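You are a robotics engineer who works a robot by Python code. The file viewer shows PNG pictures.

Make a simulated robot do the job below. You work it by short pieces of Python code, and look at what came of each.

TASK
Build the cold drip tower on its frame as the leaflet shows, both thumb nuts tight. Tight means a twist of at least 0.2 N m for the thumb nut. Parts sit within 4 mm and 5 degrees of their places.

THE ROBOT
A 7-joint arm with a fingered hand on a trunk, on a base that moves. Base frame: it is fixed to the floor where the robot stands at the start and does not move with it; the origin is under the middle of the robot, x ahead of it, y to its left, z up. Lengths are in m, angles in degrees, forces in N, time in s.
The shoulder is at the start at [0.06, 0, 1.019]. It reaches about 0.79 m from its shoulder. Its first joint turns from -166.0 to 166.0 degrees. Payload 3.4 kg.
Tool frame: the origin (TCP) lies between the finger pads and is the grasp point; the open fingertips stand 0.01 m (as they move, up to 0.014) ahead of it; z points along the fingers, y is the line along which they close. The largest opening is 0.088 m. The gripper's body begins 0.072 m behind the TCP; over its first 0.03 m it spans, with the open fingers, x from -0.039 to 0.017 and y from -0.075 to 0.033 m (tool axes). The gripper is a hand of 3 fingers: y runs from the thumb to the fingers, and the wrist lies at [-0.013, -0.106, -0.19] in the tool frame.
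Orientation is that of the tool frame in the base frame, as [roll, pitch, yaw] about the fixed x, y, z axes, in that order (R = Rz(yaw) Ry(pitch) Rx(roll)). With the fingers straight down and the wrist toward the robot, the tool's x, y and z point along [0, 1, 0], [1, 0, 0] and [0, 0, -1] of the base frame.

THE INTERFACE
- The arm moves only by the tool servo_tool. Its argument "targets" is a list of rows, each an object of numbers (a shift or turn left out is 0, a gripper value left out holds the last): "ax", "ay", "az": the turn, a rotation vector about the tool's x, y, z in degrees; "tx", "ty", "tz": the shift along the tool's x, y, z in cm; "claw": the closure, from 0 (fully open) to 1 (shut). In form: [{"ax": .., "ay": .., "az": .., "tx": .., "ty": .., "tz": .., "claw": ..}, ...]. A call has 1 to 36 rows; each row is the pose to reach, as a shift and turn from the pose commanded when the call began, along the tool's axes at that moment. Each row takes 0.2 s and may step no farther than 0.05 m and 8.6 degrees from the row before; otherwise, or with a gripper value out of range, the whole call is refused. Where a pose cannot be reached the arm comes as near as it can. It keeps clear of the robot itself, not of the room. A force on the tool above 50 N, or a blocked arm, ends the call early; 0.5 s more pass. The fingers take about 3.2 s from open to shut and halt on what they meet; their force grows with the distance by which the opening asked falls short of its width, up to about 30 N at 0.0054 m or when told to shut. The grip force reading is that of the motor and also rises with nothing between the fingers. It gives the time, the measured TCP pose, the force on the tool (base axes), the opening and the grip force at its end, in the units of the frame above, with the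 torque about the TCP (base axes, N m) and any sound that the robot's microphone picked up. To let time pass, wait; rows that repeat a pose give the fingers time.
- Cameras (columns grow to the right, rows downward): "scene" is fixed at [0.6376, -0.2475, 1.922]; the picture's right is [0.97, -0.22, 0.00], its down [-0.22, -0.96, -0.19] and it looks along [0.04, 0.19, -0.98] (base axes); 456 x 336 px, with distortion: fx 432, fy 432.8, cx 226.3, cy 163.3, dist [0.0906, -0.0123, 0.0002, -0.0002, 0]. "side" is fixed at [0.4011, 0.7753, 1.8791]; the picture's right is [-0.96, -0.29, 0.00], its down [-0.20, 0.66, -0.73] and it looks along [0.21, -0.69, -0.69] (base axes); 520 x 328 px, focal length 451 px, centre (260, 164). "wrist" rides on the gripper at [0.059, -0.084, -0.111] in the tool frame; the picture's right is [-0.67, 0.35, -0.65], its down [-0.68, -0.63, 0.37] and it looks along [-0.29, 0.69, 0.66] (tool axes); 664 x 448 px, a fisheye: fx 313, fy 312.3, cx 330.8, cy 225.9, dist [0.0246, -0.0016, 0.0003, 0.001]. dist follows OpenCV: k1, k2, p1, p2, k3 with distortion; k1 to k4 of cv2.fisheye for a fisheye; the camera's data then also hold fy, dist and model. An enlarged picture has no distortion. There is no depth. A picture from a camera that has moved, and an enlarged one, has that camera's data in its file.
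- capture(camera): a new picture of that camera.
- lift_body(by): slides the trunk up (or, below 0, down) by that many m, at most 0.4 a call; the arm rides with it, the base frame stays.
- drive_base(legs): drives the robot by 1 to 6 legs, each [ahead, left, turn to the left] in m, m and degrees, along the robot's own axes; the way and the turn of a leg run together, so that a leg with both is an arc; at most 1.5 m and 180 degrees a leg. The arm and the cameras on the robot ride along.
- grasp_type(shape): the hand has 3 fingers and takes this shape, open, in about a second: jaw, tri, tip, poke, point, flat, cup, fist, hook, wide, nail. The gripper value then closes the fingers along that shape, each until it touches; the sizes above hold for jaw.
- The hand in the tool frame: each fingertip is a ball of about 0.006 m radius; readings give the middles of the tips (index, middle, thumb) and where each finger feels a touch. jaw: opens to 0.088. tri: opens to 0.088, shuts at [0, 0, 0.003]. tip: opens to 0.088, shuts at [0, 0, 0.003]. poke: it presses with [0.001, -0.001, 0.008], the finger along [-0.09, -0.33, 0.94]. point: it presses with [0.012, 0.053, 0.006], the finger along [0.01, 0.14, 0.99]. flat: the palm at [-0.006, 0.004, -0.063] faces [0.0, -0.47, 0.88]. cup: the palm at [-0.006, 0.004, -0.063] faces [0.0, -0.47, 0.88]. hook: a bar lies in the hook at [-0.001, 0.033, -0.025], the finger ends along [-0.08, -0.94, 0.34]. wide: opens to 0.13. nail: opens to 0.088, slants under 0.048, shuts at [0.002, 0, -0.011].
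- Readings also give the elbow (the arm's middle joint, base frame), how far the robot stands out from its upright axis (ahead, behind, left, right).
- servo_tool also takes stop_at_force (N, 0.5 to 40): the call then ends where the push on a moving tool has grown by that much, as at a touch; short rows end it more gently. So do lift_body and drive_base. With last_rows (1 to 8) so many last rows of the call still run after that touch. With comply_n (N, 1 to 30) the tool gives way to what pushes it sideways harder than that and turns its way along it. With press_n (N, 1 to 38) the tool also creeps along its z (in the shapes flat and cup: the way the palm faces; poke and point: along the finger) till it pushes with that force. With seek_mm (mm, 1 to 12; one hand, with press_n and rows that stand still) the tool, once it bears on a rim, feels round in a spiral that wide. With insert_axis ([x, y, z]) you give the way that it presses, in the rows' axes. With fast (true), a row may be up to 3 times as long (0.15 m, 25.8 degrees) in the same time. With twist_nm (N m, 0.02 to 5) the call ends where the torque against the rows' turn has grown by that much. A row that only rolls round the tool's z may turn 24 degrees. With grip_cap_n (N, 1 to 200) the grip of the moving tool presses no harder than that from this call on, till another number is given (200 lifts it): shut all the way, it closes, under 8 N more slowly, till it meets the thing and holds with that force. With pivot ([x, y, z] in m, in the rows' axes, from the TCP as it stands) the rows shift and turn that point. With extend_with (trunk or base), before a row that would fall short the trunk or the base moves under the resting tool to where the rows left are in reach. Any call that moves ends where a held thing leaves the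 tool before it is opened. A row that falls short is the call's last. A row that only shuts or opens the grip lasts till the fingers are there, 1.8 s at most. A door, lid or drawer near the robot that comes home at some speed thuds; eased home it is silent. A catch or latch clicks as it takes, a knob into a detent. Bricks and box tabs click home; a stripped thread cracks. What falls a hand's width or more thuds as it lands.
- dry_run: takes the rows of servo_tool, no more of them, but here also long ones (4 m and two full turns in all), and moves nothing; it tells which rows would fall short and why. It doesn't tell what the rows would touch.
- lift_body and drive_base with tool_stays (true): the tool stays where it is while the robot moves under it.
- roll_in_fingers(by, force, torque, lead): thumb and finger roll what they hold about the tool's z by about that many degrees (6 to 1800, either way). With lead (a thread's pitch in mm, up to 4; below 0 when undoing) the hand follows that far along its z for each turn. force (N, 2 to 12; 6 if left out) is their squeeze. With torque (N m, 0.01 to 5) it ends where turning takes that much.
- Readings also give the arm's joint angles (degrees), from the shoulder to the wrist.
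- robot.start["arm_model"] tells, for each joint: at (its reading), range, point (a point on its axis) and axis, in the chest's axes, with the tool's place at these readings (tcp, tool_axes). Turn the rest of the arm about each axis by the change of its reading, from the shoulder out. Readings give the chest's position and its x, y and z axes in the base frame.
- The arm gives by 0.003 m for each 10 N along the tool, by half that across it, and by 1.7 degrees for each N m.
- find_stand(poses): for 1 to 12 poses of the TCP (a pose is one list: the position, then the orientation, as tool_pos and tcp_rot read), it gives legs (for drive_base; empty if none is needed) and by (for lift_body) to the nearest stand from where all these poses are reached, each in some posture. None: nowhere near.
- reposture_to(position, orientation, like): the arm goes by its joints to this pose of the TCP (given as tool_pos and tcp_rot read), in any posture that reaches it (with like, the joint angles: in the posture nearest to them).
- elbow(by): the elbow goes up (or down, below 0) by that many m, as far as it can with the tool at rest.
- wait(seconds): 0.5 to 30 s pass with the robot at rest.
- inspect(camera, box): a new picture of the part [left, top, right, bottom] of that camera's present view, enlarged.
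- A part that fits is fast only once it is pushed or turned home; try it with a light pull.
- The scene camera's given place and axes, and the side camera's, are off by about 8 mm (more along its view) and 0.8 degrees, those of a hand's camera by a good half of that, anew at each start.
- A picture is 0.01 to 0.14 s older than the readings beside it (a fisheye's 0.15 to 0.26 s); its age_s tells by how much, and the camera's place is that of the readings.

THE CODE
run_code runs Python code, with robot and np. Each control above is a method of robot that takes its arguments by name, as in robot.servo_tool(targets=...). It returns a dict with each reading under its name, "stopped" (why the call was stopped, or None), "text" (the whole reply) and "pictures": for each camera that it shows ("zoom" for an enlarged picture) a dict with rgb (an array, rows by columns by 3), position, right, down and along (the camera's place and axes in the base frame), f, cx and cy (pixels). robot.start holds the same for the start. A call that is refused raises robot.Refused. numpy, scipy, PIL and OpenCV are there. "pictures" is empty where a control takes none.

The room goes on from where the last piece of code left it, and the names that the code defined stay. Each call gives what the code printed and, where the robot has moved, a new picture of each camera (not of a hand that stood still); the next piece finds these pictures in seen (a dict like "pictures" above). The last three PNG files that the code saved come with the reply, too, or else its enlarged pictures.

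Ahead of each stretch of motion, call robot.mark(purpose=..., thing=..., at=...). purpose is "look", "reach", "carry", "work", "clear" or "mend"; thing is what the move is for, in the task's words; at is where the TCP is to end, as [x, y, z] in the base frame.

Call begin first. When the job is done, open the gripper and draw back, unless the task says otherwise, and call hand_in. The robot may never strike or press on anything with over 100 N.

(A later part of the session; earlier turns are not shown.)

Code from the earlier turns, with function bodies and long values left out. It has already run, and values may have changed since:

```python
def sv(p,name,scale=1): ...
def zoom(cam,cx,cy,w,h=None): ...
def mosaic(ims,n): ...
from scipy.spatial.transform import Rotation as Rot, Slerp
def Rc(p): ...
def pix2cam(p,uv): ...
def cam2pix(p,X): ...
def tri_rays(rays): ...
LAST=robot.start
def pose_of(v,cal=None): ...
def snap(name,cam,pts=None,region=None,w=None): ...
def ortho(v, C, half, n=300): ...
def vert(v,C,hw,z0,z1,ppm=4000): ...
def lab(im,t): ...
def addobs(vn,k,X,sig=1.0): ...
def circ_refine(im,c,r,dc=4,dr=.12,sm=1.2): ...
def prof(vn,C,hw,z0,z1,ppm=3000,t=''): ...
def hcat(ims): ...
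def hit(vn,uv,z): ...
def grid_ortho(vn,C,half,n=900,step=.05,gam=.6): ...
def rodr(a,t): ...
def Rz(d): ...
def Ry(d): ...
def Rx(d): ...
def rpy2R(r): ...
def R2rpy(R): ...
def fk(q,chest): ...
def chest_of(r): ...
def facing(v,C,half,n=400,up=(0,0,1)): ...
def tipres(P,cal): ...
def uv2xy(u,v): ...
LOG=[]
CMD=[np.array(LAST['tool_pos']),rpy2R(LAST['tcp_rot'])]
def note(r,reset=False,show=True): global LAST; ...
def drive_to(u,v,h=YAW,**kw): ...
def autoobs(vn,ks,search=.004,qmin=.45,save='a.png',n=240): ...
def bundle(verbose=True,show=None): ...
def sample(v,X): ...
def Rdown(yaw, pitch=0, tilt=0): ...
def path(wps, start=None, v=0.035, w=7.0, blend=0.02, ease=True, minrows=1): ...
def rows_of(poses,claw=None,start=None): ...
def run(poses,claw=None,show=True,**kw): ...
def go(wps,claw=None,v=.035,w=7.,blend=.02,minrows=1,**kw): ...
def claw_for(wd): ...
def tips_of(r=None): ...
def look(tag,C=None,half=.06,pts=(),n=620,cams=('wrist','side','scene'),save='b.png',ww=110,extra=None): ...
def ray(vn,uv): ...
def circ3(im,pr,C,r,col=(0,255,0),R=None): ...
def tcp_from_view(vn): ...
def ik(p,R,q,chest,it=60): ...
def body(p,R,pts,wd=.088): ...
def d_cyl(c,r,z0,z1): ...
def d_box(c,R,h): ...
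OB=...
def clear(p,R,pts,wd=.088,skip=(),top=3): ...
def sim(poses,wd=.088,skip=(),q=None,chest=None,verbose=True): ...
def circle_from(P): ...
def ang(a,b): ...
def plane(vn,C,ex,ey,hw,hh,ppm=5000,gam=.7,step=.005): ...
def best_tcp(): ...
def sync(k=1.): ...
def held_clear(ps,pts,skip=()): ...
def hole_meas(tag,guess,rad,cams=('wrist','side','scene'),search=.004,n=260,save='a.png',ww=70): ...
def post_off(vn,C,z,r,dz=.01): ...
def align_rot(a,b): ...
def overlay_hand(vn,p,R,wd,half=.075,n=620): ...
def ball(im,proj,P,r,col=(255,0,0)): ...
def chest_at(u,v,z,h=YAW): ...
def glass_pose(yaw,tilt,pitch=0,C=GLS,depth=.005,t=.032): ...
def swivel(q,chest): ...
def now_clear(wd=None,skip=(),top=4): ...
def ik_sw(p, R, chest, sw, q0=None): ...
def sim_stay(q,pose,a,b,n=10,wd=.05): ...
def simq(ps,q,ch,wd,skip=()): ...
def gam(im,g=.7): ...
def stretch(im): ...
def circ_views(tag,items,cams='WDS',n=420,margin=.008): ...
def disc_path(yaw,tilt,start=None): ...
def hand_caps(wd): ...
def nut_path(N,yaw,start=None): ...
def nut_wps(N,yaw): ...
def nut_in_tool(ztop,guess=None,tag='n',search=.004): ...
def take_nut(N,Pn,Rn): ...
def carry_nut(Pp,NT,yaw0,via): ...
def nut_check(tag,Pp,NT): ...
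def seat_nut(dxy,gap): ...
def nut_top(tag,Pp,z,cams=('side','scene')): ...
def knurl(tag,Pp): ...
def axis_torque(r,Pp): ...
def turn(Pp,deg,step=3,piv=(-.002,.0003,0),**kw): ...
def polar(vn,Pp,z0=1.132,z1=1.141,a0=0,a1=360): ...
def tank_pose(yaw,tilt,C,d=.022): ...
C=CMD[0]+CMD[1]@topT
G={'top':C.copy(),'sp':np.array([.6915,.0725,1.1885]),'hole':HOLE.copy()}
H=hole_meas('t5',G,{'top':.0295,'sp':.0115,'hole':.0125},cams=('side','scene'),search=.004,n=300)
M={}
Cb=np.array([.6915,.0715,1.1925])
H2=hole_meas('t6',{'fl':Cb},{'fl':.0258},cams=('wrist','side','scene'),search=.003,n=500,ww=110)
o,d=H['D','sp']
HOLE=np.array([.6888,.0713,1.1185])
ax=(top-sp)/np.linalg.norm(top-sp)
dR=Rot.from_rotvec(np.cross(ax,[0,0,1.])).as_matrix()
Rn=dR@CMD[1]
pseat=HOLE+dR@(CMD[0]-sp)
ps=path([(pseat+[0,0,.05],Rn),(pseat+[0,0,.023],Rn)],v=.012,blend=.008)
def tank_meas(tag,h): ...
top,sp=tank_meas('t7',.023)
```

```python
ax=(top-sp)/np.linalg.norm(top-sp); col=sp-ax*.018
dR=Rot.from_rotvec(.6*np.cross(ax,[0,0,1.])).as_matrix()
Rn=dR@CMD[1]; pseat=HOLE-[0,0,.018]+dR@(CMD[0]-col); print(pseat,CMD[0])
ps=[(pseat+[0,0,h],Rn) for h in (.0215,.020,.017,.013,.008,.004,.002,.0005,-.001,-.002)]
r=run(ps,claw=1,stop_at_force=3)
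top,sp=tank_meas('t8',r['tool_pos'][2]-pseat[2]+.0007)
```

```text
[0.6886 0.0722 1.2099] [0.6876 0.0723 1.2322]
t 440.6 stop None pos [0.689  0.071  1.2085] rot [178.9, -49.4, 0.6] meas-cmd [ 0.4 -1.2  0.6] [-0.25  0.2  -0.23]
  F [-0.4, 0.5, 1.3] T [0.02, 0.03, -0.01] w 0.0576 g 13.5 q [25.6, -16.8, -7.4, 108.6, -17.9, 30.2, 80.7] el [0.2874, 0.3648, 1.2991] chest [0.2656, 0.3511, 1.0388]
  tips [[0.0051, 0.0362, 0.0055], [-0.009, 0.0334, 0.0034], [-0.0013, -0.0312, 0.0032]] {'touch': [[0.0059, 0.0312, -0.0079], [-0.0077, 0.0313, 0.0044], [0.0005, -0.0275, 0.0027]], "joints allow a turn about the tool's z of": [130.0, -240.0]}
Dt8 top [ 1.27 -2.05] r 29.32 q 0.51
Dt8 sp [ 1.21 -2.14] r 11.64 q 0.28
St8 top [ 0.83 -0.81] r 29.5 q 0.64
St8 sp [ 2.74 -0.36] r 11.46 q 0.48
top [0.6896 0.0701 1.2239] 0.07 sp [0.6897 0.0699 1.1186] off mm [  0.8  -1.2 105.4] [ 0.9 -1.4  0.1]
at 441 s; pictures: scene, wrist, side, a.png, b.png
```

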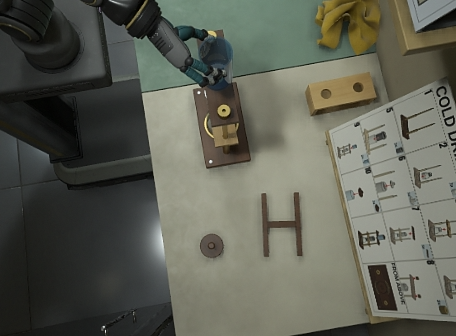

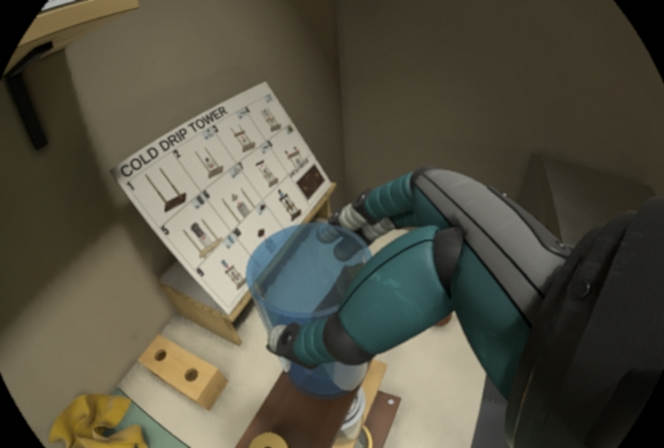

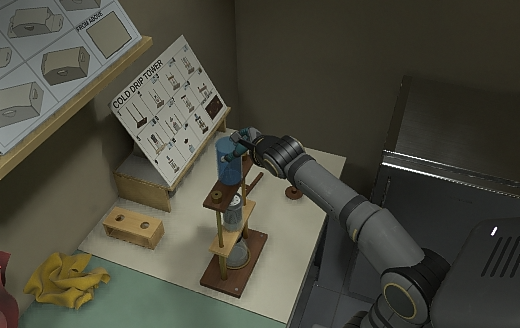

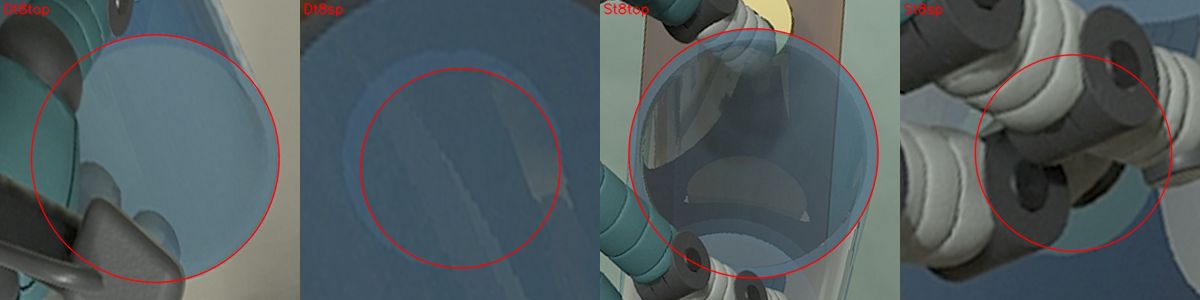

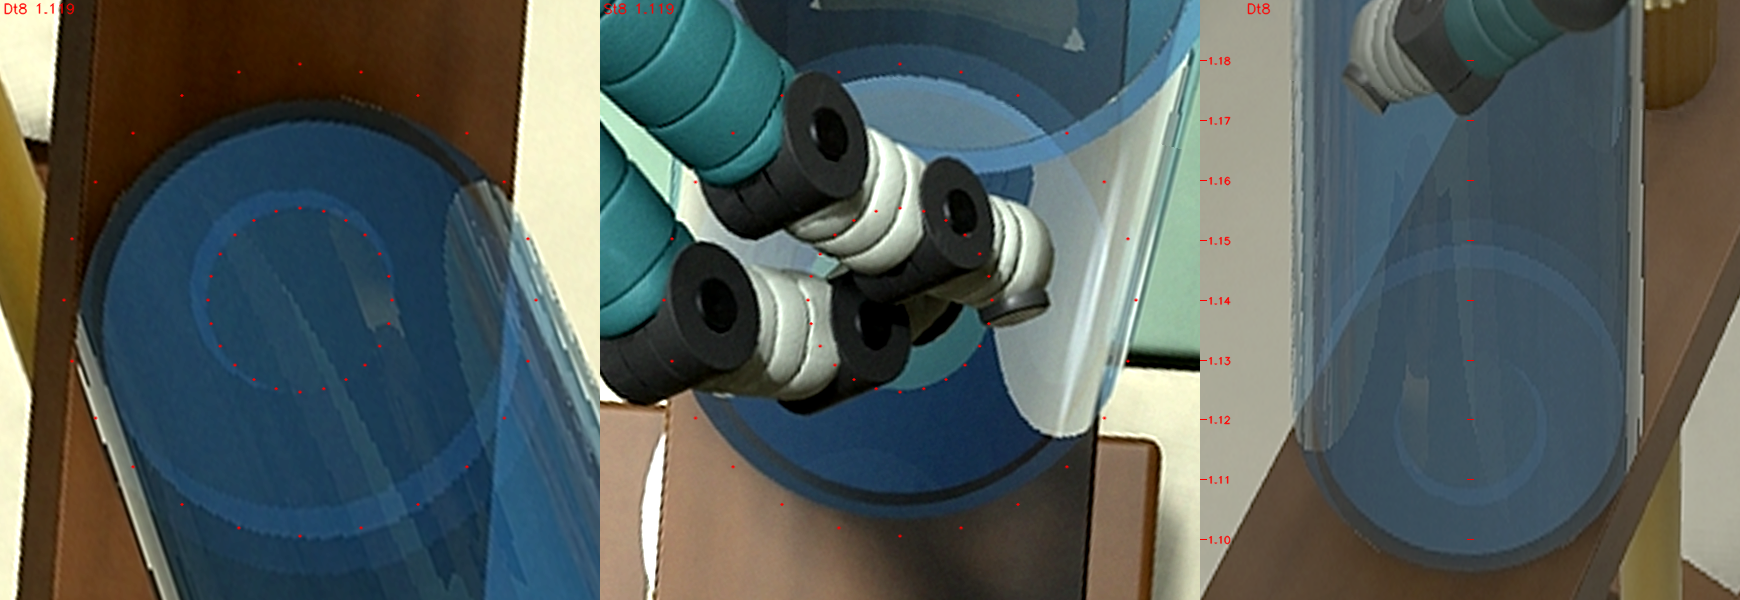

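```python
TT=top.copy(); OB['tank']=d_cyl(TT,.0295,1.1185,1.224)
G={'knob':np.array([.590,-.231,.810]),'lid':np.array([.590,-.231,.793])}
H=hole_meas('l0',G,{'knob':.009,'lid':.030},cams=('side','scene'),search=.004,n=400)
for k in G:
    M[k],e=tri_rays([H['D',k],H['S',k]]); print(k,M[k],np.round(np.array(e)*1000,2))
sv(prof('Dl0',M['knob'],.045,.75,.84,7000),'b.png')
for L in LOG:
    r_=L['r']
    if r_.get('touch') and 95<r_['t']<125: print(r_['t'],r_['shape'],r_['tool_pos'],r_['tcp_rot'],r_['width'],r_['grip_force'],r_['fingertips'],r_['touch'])
q0=np.array(LAST['joint angles']); ch0=chest_of(LAST); LID=M['knob']
for yaw,yaw2 in [(15,40),(25,50),(35,55)]:
    Rl=Rdown(yaw); pl=LID+[0,0,-.005]
    ps=path([(CMD[0]-CMD[1][:,2]*.065,None),(np.array([.575,.03,1.22]),Rdown(yaw*.3,0,35)),(pl+[0,0,.10],Rl),(pl,Rl)],blend=.04)
    q,s=simq(ps[2:],q0,ch0,.08); print(yaw,len(ps),s,np.round(q),swivel(q,ch0))
    R2=Rdown(yaw2); p2=TT+[0,0,.045]
    ps=path([(pl+[0,0,.06],Rl),(np.array([.60,-.03,p2[2]+.005]),R2),(p2,R2),(p2-[0,0,.03],R2)],start=(pl,Rl),blend=.04)
    q,s=simq(ps,q,ch0,.018,('tank',)); print('   carry',len(ps),s,np.round(q),swivel(q,ch0))
```

```text
Dl0 knob [-0.43  0.67] r 9.15 q 0.41
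Dl0 lid [-0.15 -0.41] r 29.7 q 0.62
Sl0 knob [ 0.05 -0.76] r 9.02 q 0.76
Sl0 lid [-0.08 -0.74] r 29.79 q 1.18
knob [ 0.5899 -0.2318  0.8085] [0.08 0.08]
lid [ 0.5899 -0.2317  0.7926] [0. 0.]
105.6 tip [0.8701, 0.0459, 0.8033] [179.8, -21.1, -16.7] 0.0116 8.3 [[0.0008, 0.0086, 0.0027], [-0.0067, -0.0031, -0.0485], [-0.001, -0.0123, 0.0021]] [[0.0013, 0.0068, 0.0026], None, [-0.0005, -0.0082, 0.0023]]
111.0 tip [0.6897, 0.0685, 1.0794] [-179.8, -20.9, 44.4] 0.0118 8.0 [[0.0008, 0.0086, 0.0027], [-0.0067, -0.0021, -0.0487], [0.0, -0.0122, 0.0021]] [[0.0017, 0.0055, 0.0029], None, [0.0007, -0.0073, 0.0016]]
113.1 tip [0.6901, 0.0723, 1.0586] [-179.7, -21.1, 44.4] 0.0103 7.6 [[0.0008, 0.0086, 0.0027], [-0.0067, -0.0021, -0.0487], [-0.0004, -0.0117, 0.0019]] [[0.0011, 0.0061, 0.0026], None, [0.0013, -0.0084, 0.0015]]
15 21 (0.0386, 'dshelf', 'cam') j6min 25 j7 -10..67 j4 59..107 step 10 sw 30.0 [ 45.  67. -33.  59.  41.  25. -10.] (np.float64(30.0), np.float64(0.5315))
   carry 21 (0.029, 'dshelf', 'cam') j6min 27 j7 -15..9 j4 46..76 step 8 sw 10.3 [ -3.  10. -43.  63.   1.  73.   9.] (np.float64(10.3), np.float64(0.5243))
25 21 (0.0397, 'tank', 'thumb') j6min 29 j7 -33..66 j4 58..107 step 13 sw 31.2 [ 46.  68. -34.  58.  57.  29. -33.] (np.float64(31.2), np.float64(0.5324))
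   carry 21 (0.0449, 'dshelf', 'cam') j6min 30 j7 -34..-5 j4 43..75 step 8 sw 12.9 [ -6.  11. -51.  63.  12.  73.  -5.] (np.float64(12.9), np.float64(0.524))
35 21 (0.04, 'tank', 'thumb') j6min 35 j7 -50..66 j4 56..107 step 16 sw 34.8 [ 48.  70. -37.  56.  70.  35. -50.] (np.float64(34.8), np.float64(0.5371))
   carry 21 (0.0602, 'dshelf', 'cam') j6min 37 j7 -49..-14 j4 41..73 step 9 sw 18.3 [-10.  14. -62.  62.  22.  75. -14.] (np.float64(18.3), np.float64(0.525))
at 441 s; pictures: a.png, b.png
```

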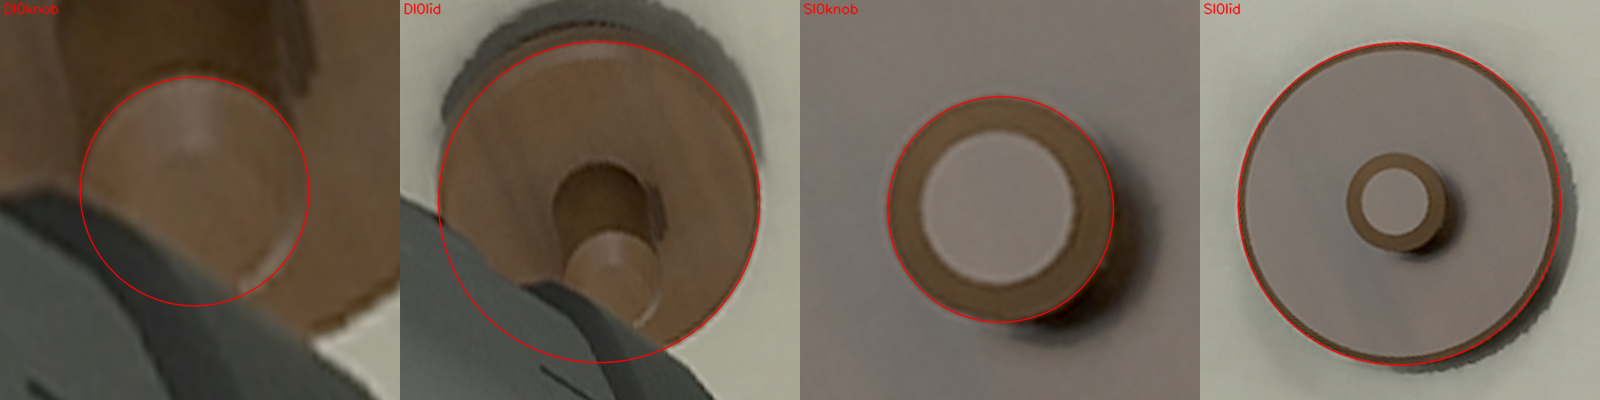

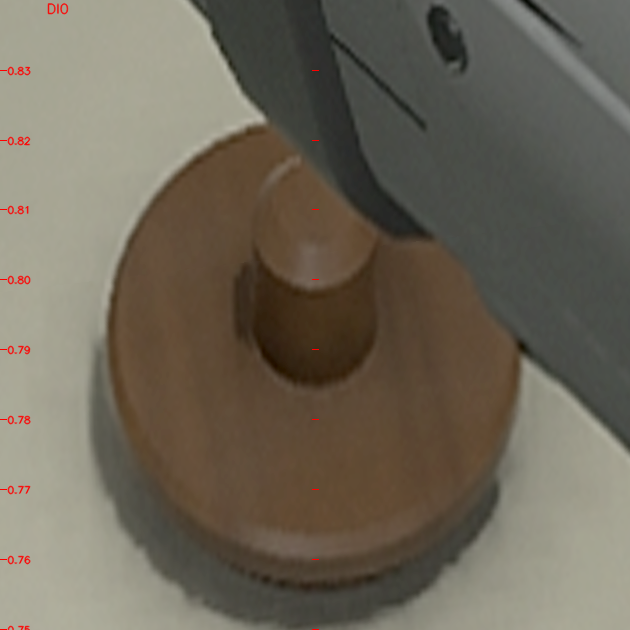

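```python
LID=np.array([.5899,-.2317,.8085]); Rl=Rdown(32); pl=np.r_[LID[:2],.8062]-Rl@[-.0015,-.0003,0]
pb=CMD[0]+[0,0,.0015]-CMD[1][:,2]*.065
robot.mark(purpose='clear',thing='tank',at=[float(x) for x in pb])
r=run([(CMD[0]+[0,0,.001],CMD[1])]*4,claw=claw_for(.082))
ps=path([(pb,None,.022),(np.array([.565,.02,1.22]),Rdown(10,0,35)),(pl+[-.005,0,.12],Rl),(pl+[0,0,.022],Rl,.025)],blend=.04)
q,mc,e=sim(ps[3:],.08); print(min(clear(p,R,None,.08)[0] for p,R in ps[:4]))
print(robot.dry_run(targets=rows_of(ps))['text'])
tp=np.array(r['fingertips'])
if tp[2,1]<-.042 and tp[:2,1].min()>.042 and mc>.015 and e<.001:
    robot.mark(purpose='reach',thing='lid',at=[float(x) for x in pl])
    r=run(ps,claw=[claw_for(.082)]*5+[claw_for(.034)]*(len(ps)-5),grip_cap_n=8)
    look('l1',C=LID,half=.05,extra=lambda im,pr: (circ3(im,pr,LID,.009),circ3(im,pr,LID-[0,0,.0159],.03)))
    print(best_tcp()[0]-CMD[0])
```

```text
t 442.0 stop None pos [0.689  0.0712 1.2083] rot [178.9, -49.4, 0.6] meas-cmd [ 0.4 -1.  -0.6] [-0.25  0.2  -0.23]
  F [-0.3, -0.1, -0.3] T [0.01, -0.01, -0.03] w 0.0805 g 0.2 q [25.7, -16.8, -7.3, 108.6, -18.0, 30.2, 80.8] el [0.2874, 0.3648, 1.2991] chest [0.2656, 0.351, 1.0388]
  tips [[0.0054, 0.048, 0.0034], [-0.0089, 0.0467, 0.0031], [0.0005, -0.0478, 0.0019]] {'mean force': [-0.08, 0.02, -0.05], "joints allow a turn about the tool's z of": [130.0, -240.0]}
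rows 20 ik err 0.0 q [ 45.3  67.2 -39.7  57.8  67.1  36.  -44.5] elbow [0.475  0.1446 1.1159] [(0.0386, 'tank', 'thumb', 0), (0.0655, 'dshelf', 'cam', 11), (0.085, 'nutB', 'cam', 10), (0.0921, 'postB', 'cam', 11)]
(0.0079, 'tank', 'index')
every row is in reach
fingertips at the last pose, as now bent (base frame): [[0.621, -0.269, 0.825], [0.609, -0.276, 0.825], [0.566, -0.191, 0.826]]
t 447.7 stop None pos [ 0.5921 -0.2311  0.8286] rot [179.9, 0.1, 31.8] meas-cmd [0.8 0.1 0.4] [-0.14  0.03 -0.2 ]
  F [-1.2, -0.6, 0.1] T [-0.02, 0.02, -0.01] w 0.0339 g 0.1 q [46.5, 65.8, -36.1, 58.1, 62.9, 34.4, -43.2] el [0.4727, 0.1431, 1.1223] chest [0.2661, 0.3506, 1.039]
  tips [[0.0048, 0.0227, 0.0032], [-0.0088, 0.0225, 0.0031], [-0.0007, -0.0247, 0.0034]] {"joints allow a turn about the tool's z of": [60.0, -30.0]}
[-0.0004  0.0005  0.0006]
at 448 s; pictures: scene, wrist, side, b.png
```

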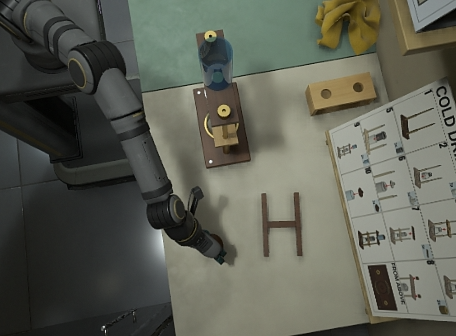

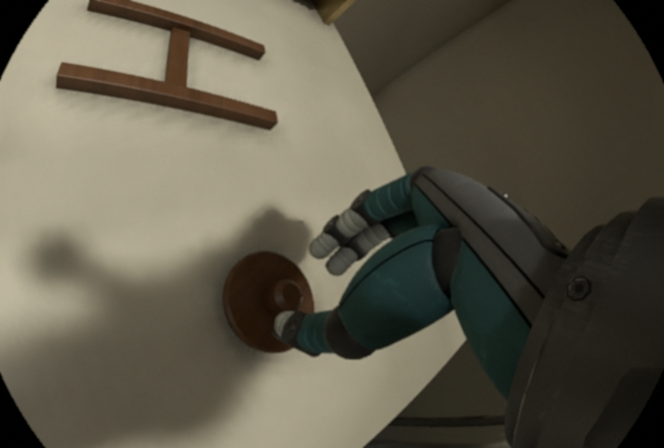

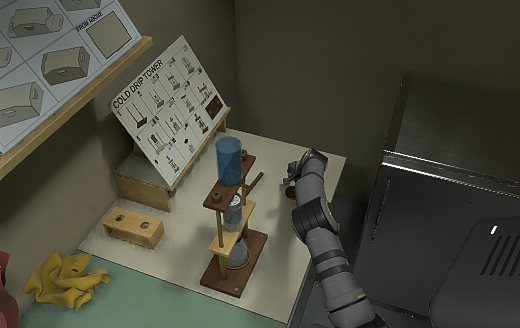

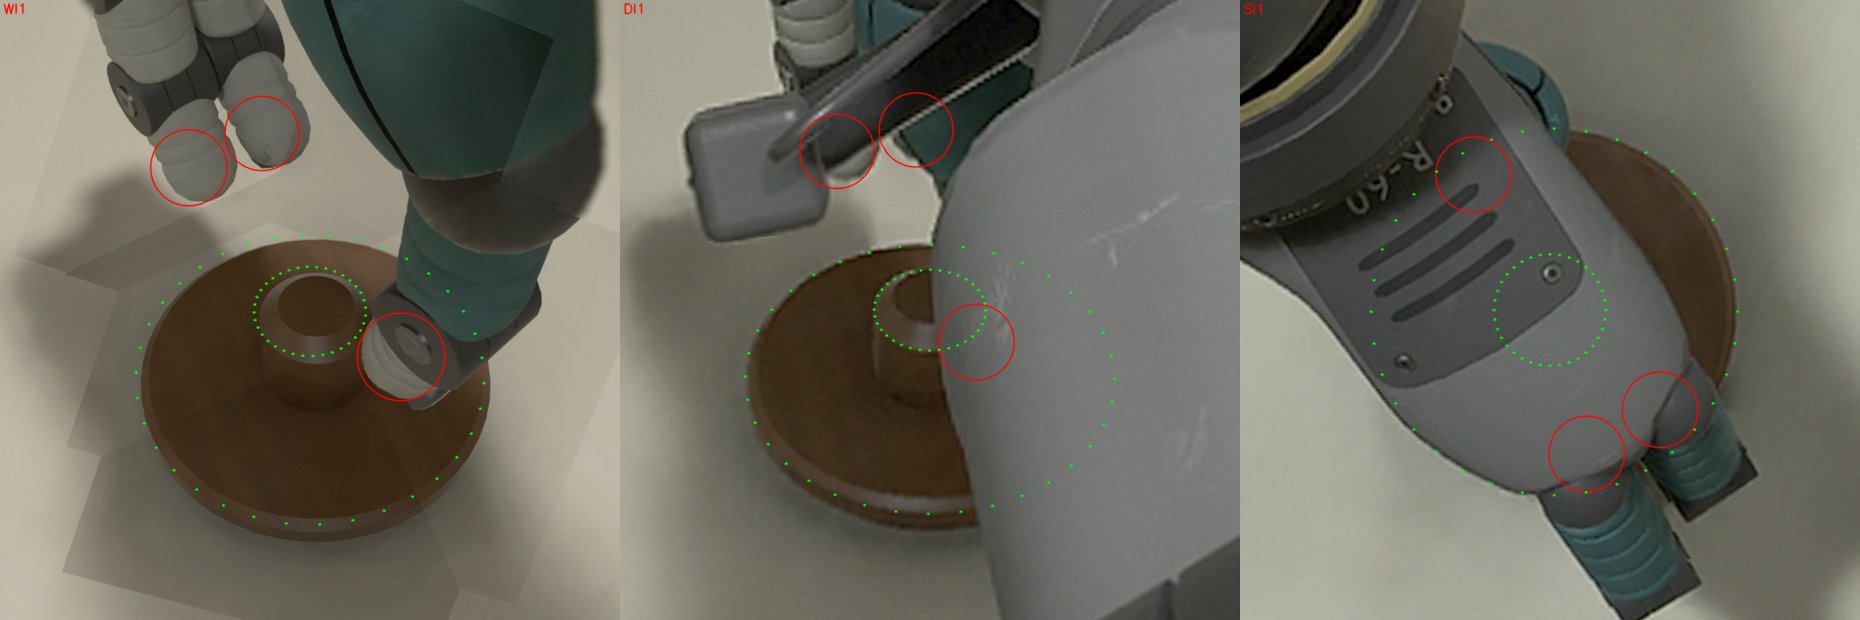

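```python
top,sp=tank_meas('t9',0); TT=top.copy()
pl=pl+[0,0,-.0004]
r=run(path([(pl,Rl)],v=.012),claw=claw_for(.034),stop_at_force=4)
r=run([(CMD[0],CMD[1])],claw=1,grip_cap_n=8)
look('l2',C=LID,half=.05,cams=('wrist','side'),extra=lambda im,pr: (circ3(im,pr,LID,.009),circ3(im,pr,LID-[0,0,.0159],.03)))
```

```text
Dt9 top [ 0.79 -1.2 ] r 29.49 q 0.76
Dt9 sp [ 0.85 -1.4 ] r 11.59 q 0.23
St9 top [ 0.85 -0.97] r 29.49 q 0.78
St9 sp [ 0.85 -0.98] r 11.54 q 0.77
top [0.6896 0.0702 1.2239] 0.06 sp [0.6896 0.07   1.1186] off mm [  0.8  -1.1 105.4] [ 0.8 -1.3  0.1]
t 449.0 stop None pos [ 0.5919 -0.2317  0.8051] rot [179.9, 0.1, 31.8] meas-cmd [ 0.6 -0.5 -0.7] [-0.14  0.03 -0.2 ]
  F [0.3, 0.1, -0.6] T [0.01, -0.06, 0.03] w 0.0339 g 0.1 q [47.5, 68.2, -34.4, 57.2, 63.8, 32.3, -44.5] el [0.4697, 0.1398, 1.1078] chest [0.2661, 0.3505, 1.039]
  tips [[0.0048, 0.0227, 0.0032], [-0.0088, 0.0225, 0.0031], [-0.0007, -0.0247, 0.0034]] {"joints allow a turn about the tool's z of": [60.0, -30.0]}
t 450.9 stop None pos [ 0.5918 -0.2317  0.8053] rot [179.9, 0.1, 31.8] meas-cmd [ 0.5 -0.5 -0.5] [-0.14  0.03 -0.2 ]
  F [0.7, 0.7, -0.4] T [0.0, 0.04, -0.03] w 0.0139 g 6.7 q [47.5, 68.2, -34.3, 57.2, 63.8, 32.3, -44.5] el [0.4697, 0.1398, 1.1078] chest [0.2661, 0.3506, 1.039]
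  tips [[0.0055, 0.0123, 0.0038], [-0.0089, 0.0116, 0.0026], [0.0, -0.0127, 0.0021]] {'mean force': [0.06, -0.19, -0.04], 'touch': [[0.003, 0.0095, 0.0033], [-0.0059, 0.0093, 0.0031], [-0.0005, -0.0083, 0.0017]], "joints allow a turn about the tool's z of": [60.0, -30.0]}
at 451 s; pictures: scene, wrist, side, a.png, b.png
```

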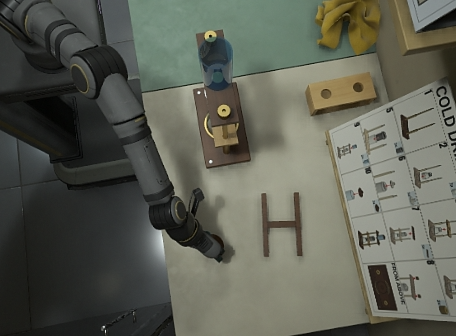

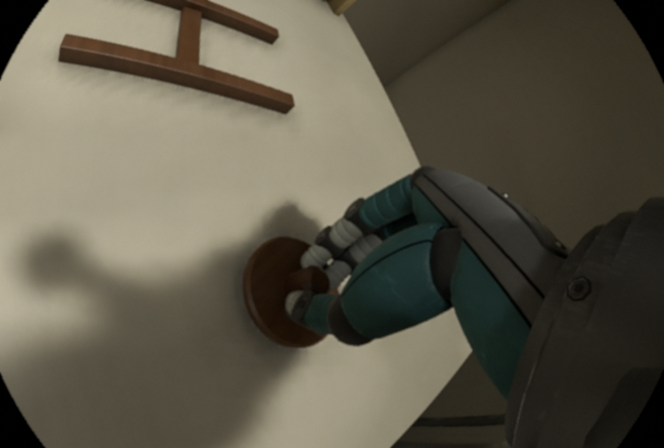

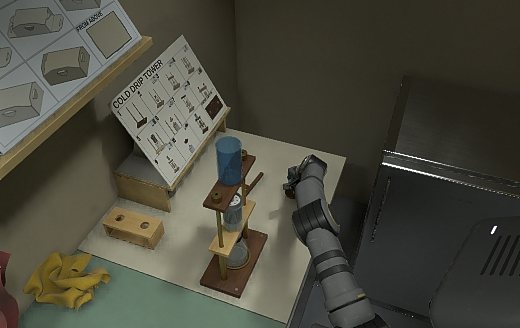

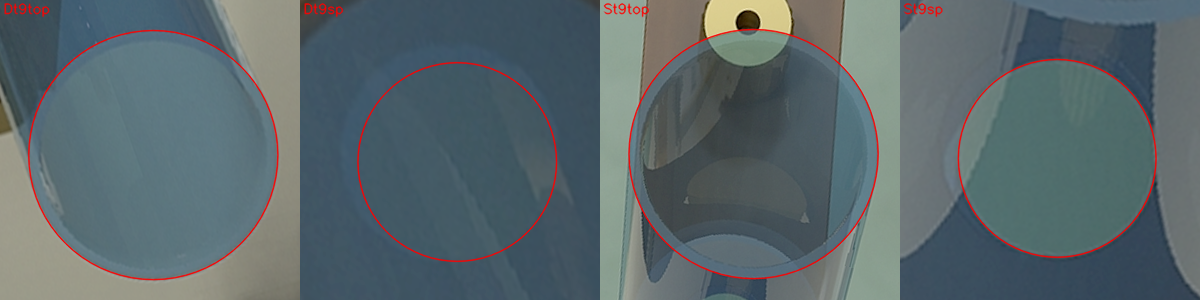

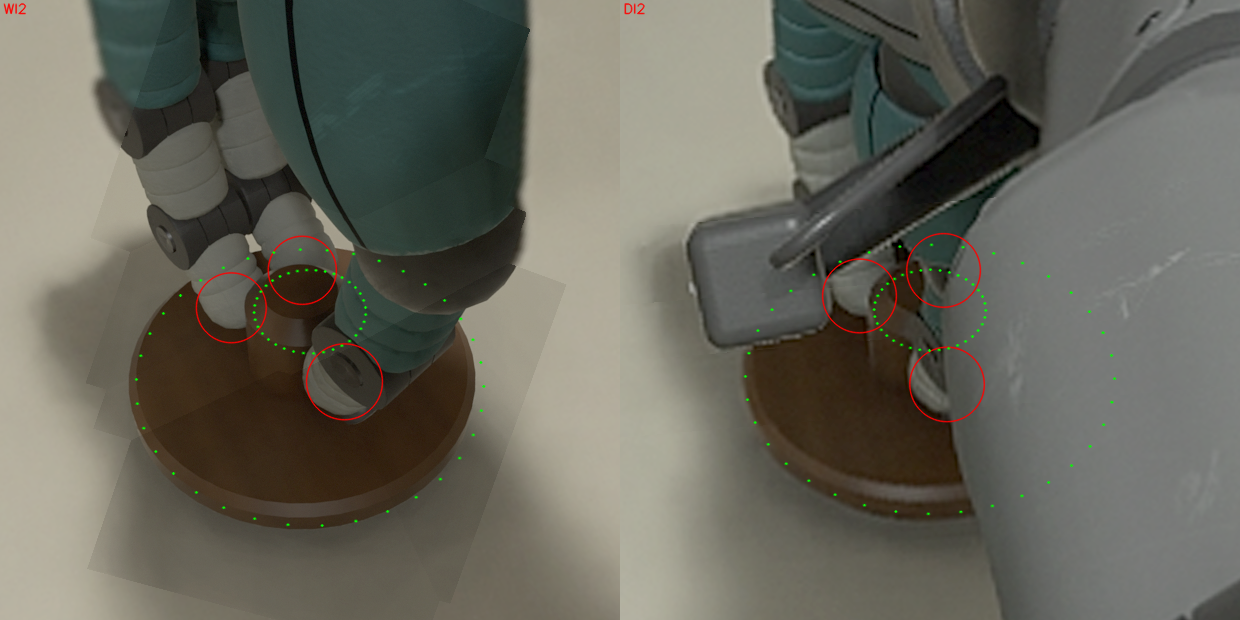

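```python
lidT=np.array([-.0013,.0015,.8053-.7926])   # lid's upper edge circle centre, tool frame
R2=Rdown(45); pseat=np.r_[TT[:2],0]-R2@[lidT[0],lidT[1],0]+[0,0,1.2405]
lp=[lidT+[.03*np.cos(a),.03*np.sin(a),dz] for a in np.linspace(0,2*np.pi,16,endpoint=False) for dz in (0,.0116)]
ps=path([(pl+[0,0,.06],Rl,.025),(np.array([.595,-.025,1.28]),R2),(pseat+[0,0,.04],R2,.03),(pseat+[0,0,.015],R2,.015)],blend=.03)
q,mc,e=sim(ps,.018); hc=held_clear(ps,lp); print(hc); print(held_clear(ps[:-3],lp))
d=robot.dry_run(targets=rows_of(ps))['text']; print(d)
if mc>.015 and e<.001 and 'every row' in d:
    robot.mark(purpose='carry',thing='lid',at=[float(x) for x in pseat])
    r=run(ps,claw=1)
    C=CMD[0]+CMD[1]@lidT
    look('l3',C=C,half=.06,extra=lambda im,pr: (circ3(im,pr,C,.03),circ3(im,pr,TT,.0295)))
    H=hole_meas('l4',{'lid':C},{'lid':.0298},search=.004,n=500,ww=130)
    X,e=tri_rays([H['D','lid'],H['S','lid']]); print(X,e,(X-TT)*1000)
    sv(prof('Dl4',TT,.045,1.18,1.28,6000),'c.png')
```

```text
rows 24 ik err 0.0 q [-10.8  15.2 -60.9  57.2  15.5  77.5  -1.4] elbow [0.4144 0.3274 1.2862] [(0.0215, 'tank', 'index', 23), (0.0505, 'dshelf', 'cam', 7), (0.0694, 'nutB', 'cam', 8), (0.0771, 'postB', 'cam', 7)]
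[(0.0072, 'tank', 23), (0.0137, 'tank', 22), (0.0252, 'tank', 21), (0.0318, 'tank', 20), (0.032, 'tank', 19)]
[(0.0318, 'tank', 20), (0.032, 'tank', 19), (0.0352, 'tank', 18), (0.0542, 'tank', 17), (0.0609, 'dshelf', 12)]
every row is in reach
fingertips at the last pose, as now bent (base frame): [[0.702, 0.066, 1.252], [0.692, 0.057, 1.252], [0.681, 0.08, 1.253]]
t 456.2 stop None pos [0.6904 0.0721 1.2558] rot [179.8, -0.2, 44.8] meas-cmd [ 1.  -0.1  0.3] [-0.   -0.28 -0.2 ]
  F [0.7, -0.5, 0.0] T [0.01, 0.03, 0.03] w 0.0121 g 7.7 q [-12.1, 16.5, -64.3, 57.0, 18.0, 77.7, -2.1] el [0.4174, 0.3299, 1.2841] chest [0.2658, 0.3511, 1.039]
  tips [[0.0043, 0.0118, 0.0035], [-0.0089, 0.0116, 0.0026], [0.0, -0.0127, 0.0021]] {'touch': [[0.0039, 0.0096, 0.0031], [-0.0059, 0.008, 0.0028], [-0.0005, -0.0068, 0.002]], "joints allow a turn about the tool's z of": [50.0, -50.0]}
Wl4 lid [-0.59  4.08] r 29.62 q 0.74
Dl4 lid [-0.42  1.27] r 29.58 q 0.68
Sl4 lid [-0.19 -0.28] r 30.23 q 0.63
[0.6895 0.0705 1.2418] [np.float64(6.321851840527735e-05), np.float64(6.321851840538549e-05)] [-0.0543  0.2058 17.8958]
at 456 s; pictures: scene, wrist, side, b.png, a.png, c.png
```

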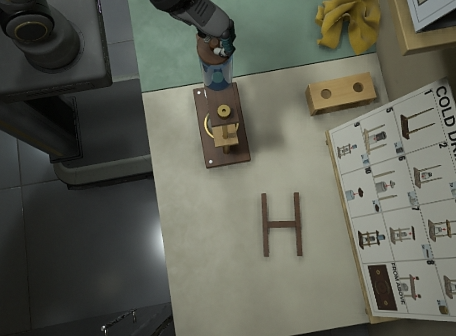

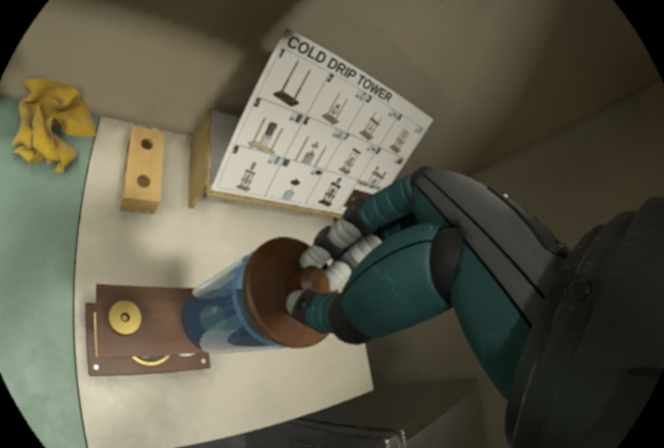

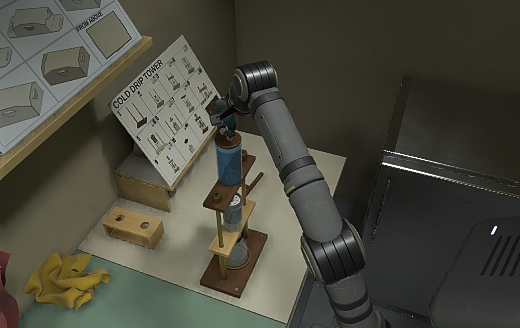

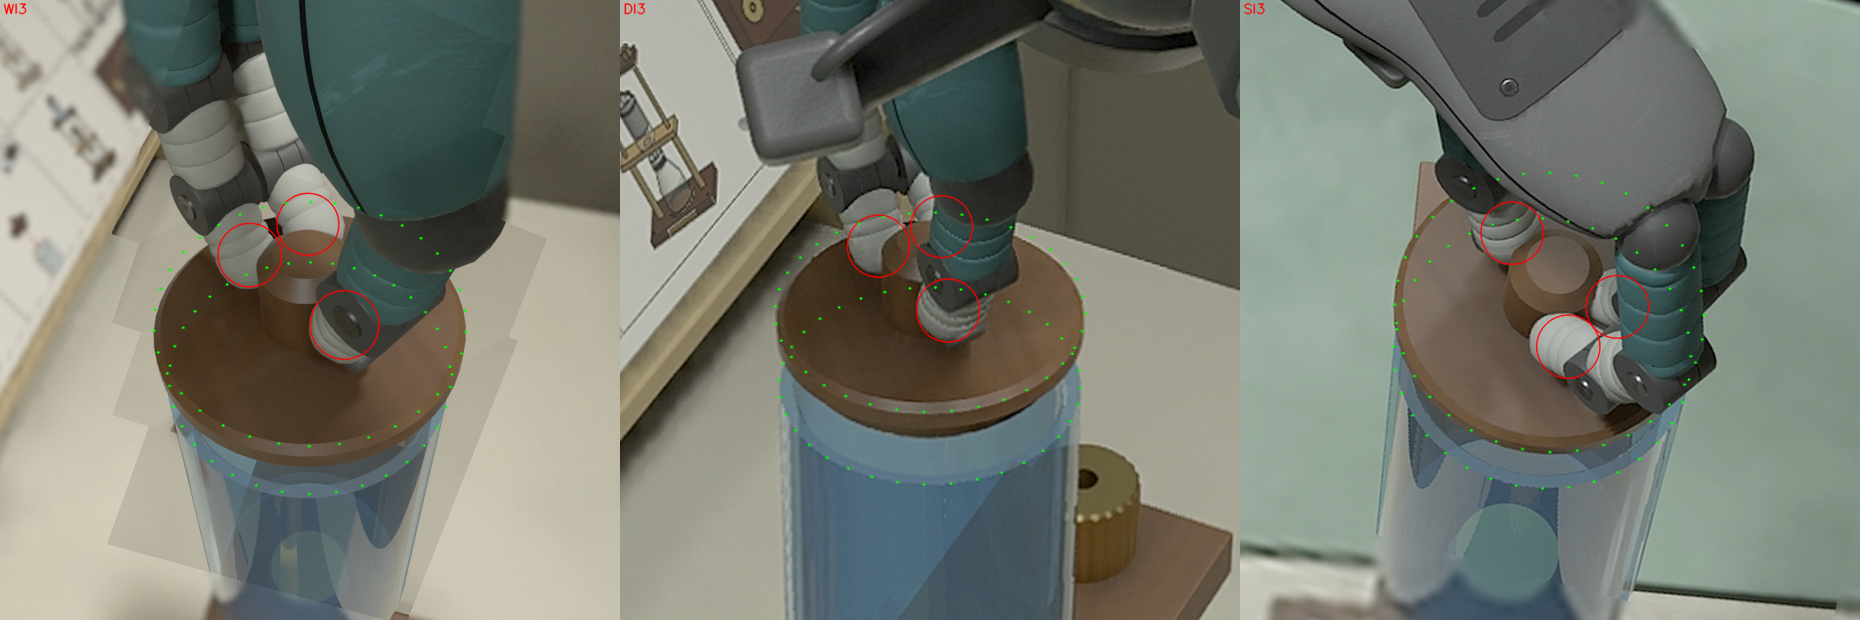

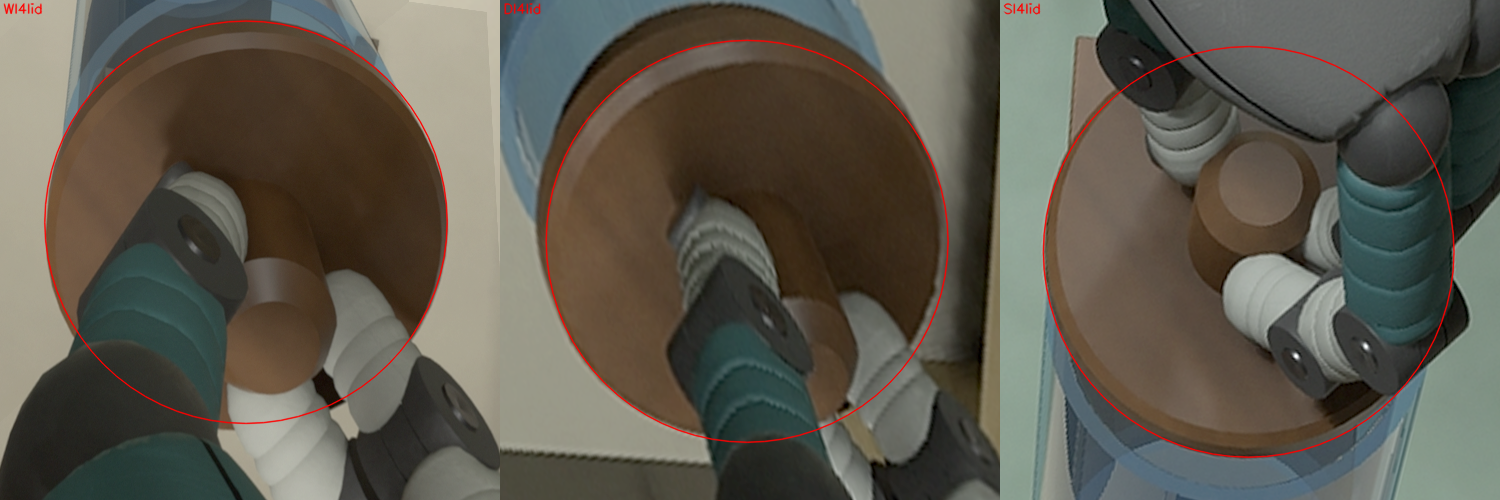

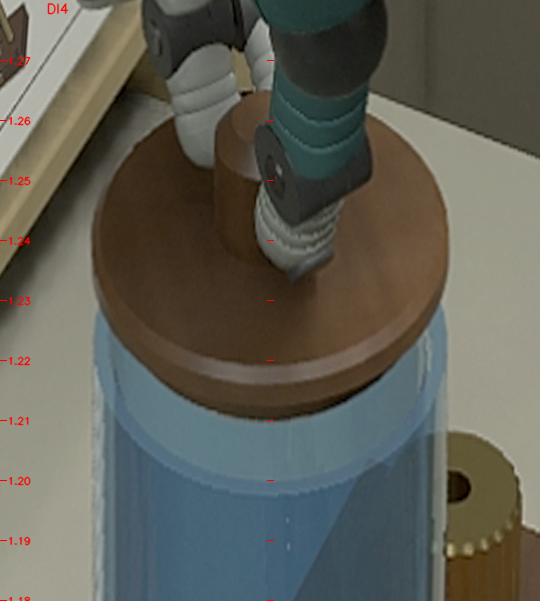

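```python
p1=CMD[0].copy()
ps=[(p1-[0,0,h],R2) for h in (.003,.007,.011,.0135,.0152,.0165)]
r=run(ps,claw=1,stop_at_force=3)
C=TT+[0,0,.003]
look('l5',C=C,half=.06,extra=lambda im,pr: (circ3(im,pr,TT,.0295)))
H=hole_meas('l6',{'lid':C},{'lid':.0298},cams=('side','scene'),search=.004,n=400)
X,e=tri_rays([H['D','lid'],H['S','lid']]); print(X,e,(X-TT)*1000)
```

```text
t 458.4 stop None pos [0.6889 0.0726 1.2391] rot [179.8, -0.2, 44.8] meas-cmd [-0.5  0.4  0.1] [-0.   -0.28 -0.2 ]
  F [0.4, 0.6, 1.7] T [0.0, -0.01, 0.0] w 0.0131 g 7.8 q [-17.0, 13.6, -65.1, 63.2, 14.1, 73.4, -1.0] el [0.4061, 0.3308, 1.2901] chest [0.2658, 0.3513, 1.039]
  tips [[0.0043, 0.0118, 0.0035], [-0.0077, 0.0107, 0.0026], [0.0, -0.0127, 0.0021]] {'touch': [[0.0027, 0.0086, 0.0025], [-0.0063, 0.0082, 0.003], [-0.0004, -0.0082, 0.0021]], "joints allow a turn about the tool's z of": [60.0, -60.0]}
Dl6 lid [-1.08  0.64] r 29.74 q 0.92
Sl6 lid [-1.28 -0.3 ] r 29.77 q 0.65
[0.6885 0.0703 1.2264] [np.float64(0.00020253376157365654), np.float64(0.00020253376157356164)] [-1.0408  0.0296  2.4407]
at 458 s; pictures: scene, wrist, side, b.png, a.png
```

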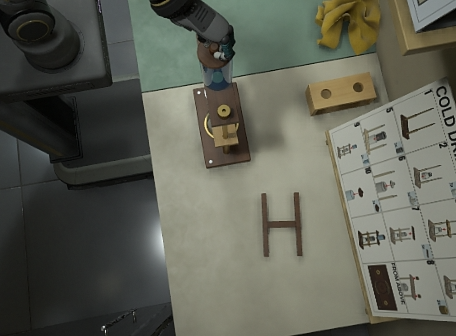

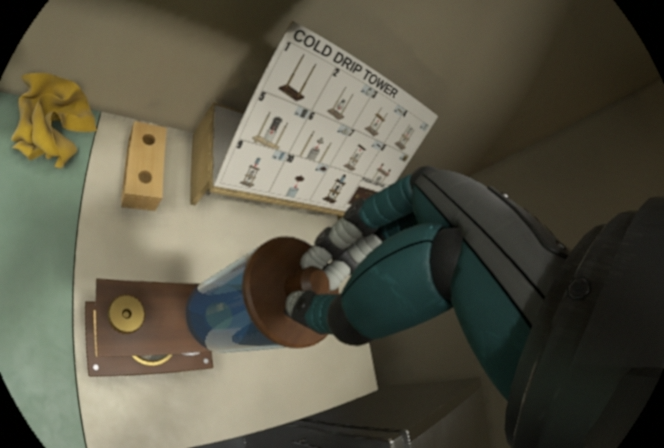

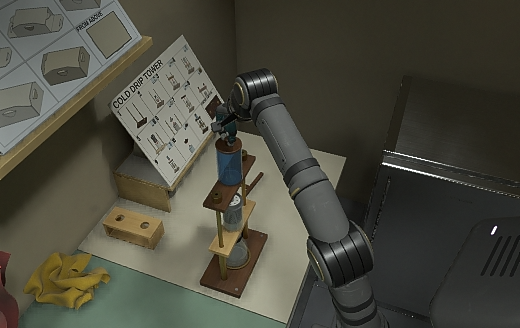

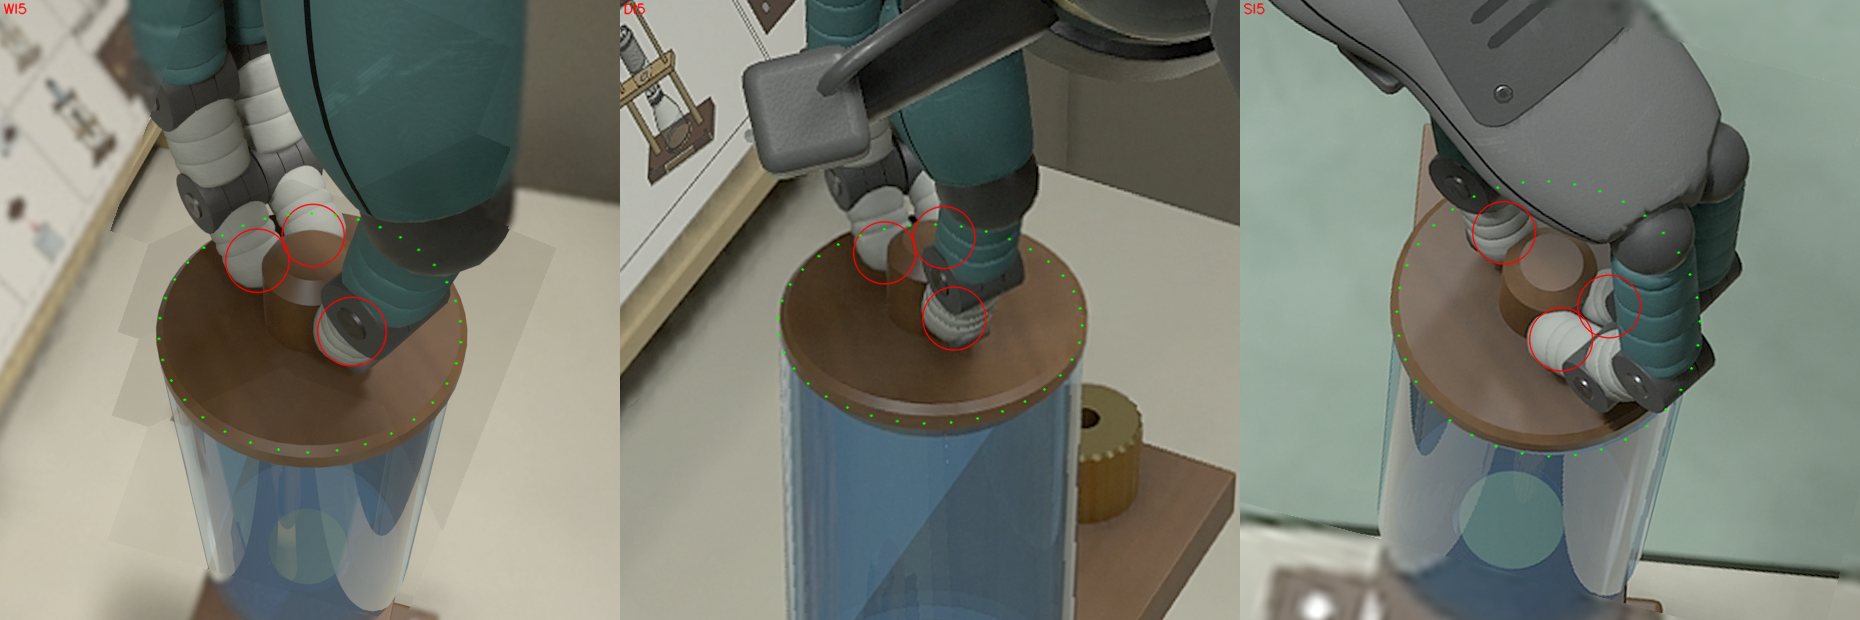

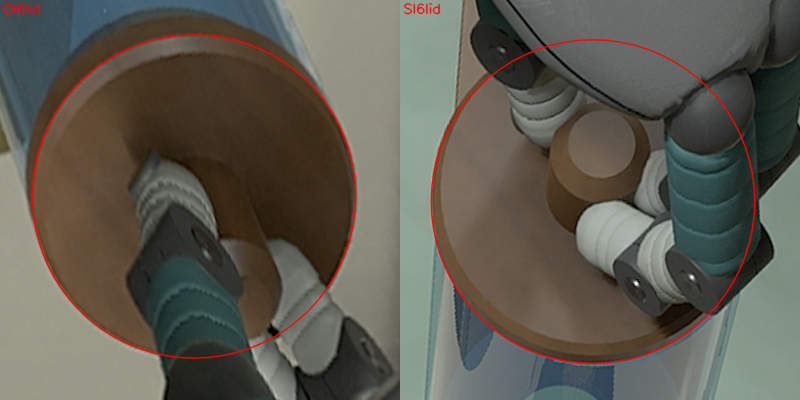

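```python
OB['lid']=d_cyl(TT,.03,1.224,1.229); OB['lidk']=d_cyl(TT,.01,1.224,1.245)
pe=np.array([.54,.04,1.285])
robot.mark(purpose='clear',thing='lid',at=[float(x) for x in pe])
r=run([(CMD[0]+[0,0,.0015],CMD[1])]*5,claw=claw_for(.042))
ps=path([(CMD[0]+[0,0,.04],None,.02),(pe,None)],blend=.012); q,mc,e=sim(ps[2:],.06)
d=robot.dry_run(targets=rows_of(ps))['text']; print(d)
if r['width']>.03 and mc>.01 and 'every row' in d:
    r=run(ps,claw=[claw_for(.042)]*2+[0]*(len(ps)-2))
```

```text
t 459.9 stop None pos [0.6907 0.0723 1.24  ] rot [179.8, -0.2, 44.8] meas-cmd [ 1.3  0.1 -0.5] [-0.   -0.28 -0.2 ]
  F [-0.7, -0.1, 0.0] T [-0.01, 0.0, 0.03] w 0.041 g 0.0 q [-16.5, 14.0, -65.0, 62.7, 14.4, 73.7, -1.1] el [0.4071, 0.334, 1.2895] chest [0.2658, 0.3512, 1.039]
  tips [[0.0054, 0.0274, 0.003], [-0.0087, 0.0277, 0.0034], [-0.0005, -0.0283, 0.004]] {'mean force': [0.01, -0.24, 0.12], "joints allow a turn about the tool's z of": [60.0, -60.0]}
rows 6 ik err 0.0 q [-19.5 -12.6 -60.6  67.1  -9.5  81.6  -4.4] elbow [0.2962 0.3073 1.2972] [(0.0315, 'lidk', 'index', 0), (0.0415, 'lid', 'index', 0), (0.0465, 'tank', 'index', 0), (0.1357, 'nutB', 'middle', 1)]
every row is in reach
fingertips at the last pose, as now bent (base frame): [[0.563, 0.024, 1.282], [0.553, 0.014, 1.282], [0.52, 0.06, 1.282]]
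t 462.3 stop None pos [0.5396 0.0392 1.2841] rot [179.8, -0.2, 44.8] meas-cmd [-0.4 -0.8 -0.9] [-0.   -0.28 -0.2 ]
  F [0.8, 0.1, 0.4] T [0.0, -0.01, -0.01] w 0.0831 g 0.0 q [-16.3, -11.5, -59.0, 67.4, -7.5, 81.2, -5.1] el [0.2978, 0.3147, 1.2959] chest [0.2654, 0.3511, 1.039]
  tips [[0.0044, 0.0488, 0.0019], [-0.0097, 0.0502, 0.0029], [0.0004, -0.0499, 0.0003]] {"joints allow a turn about the tool's z of": [90.0, -60.0]}
at 462 s; pictures: scene, wrist, side
```

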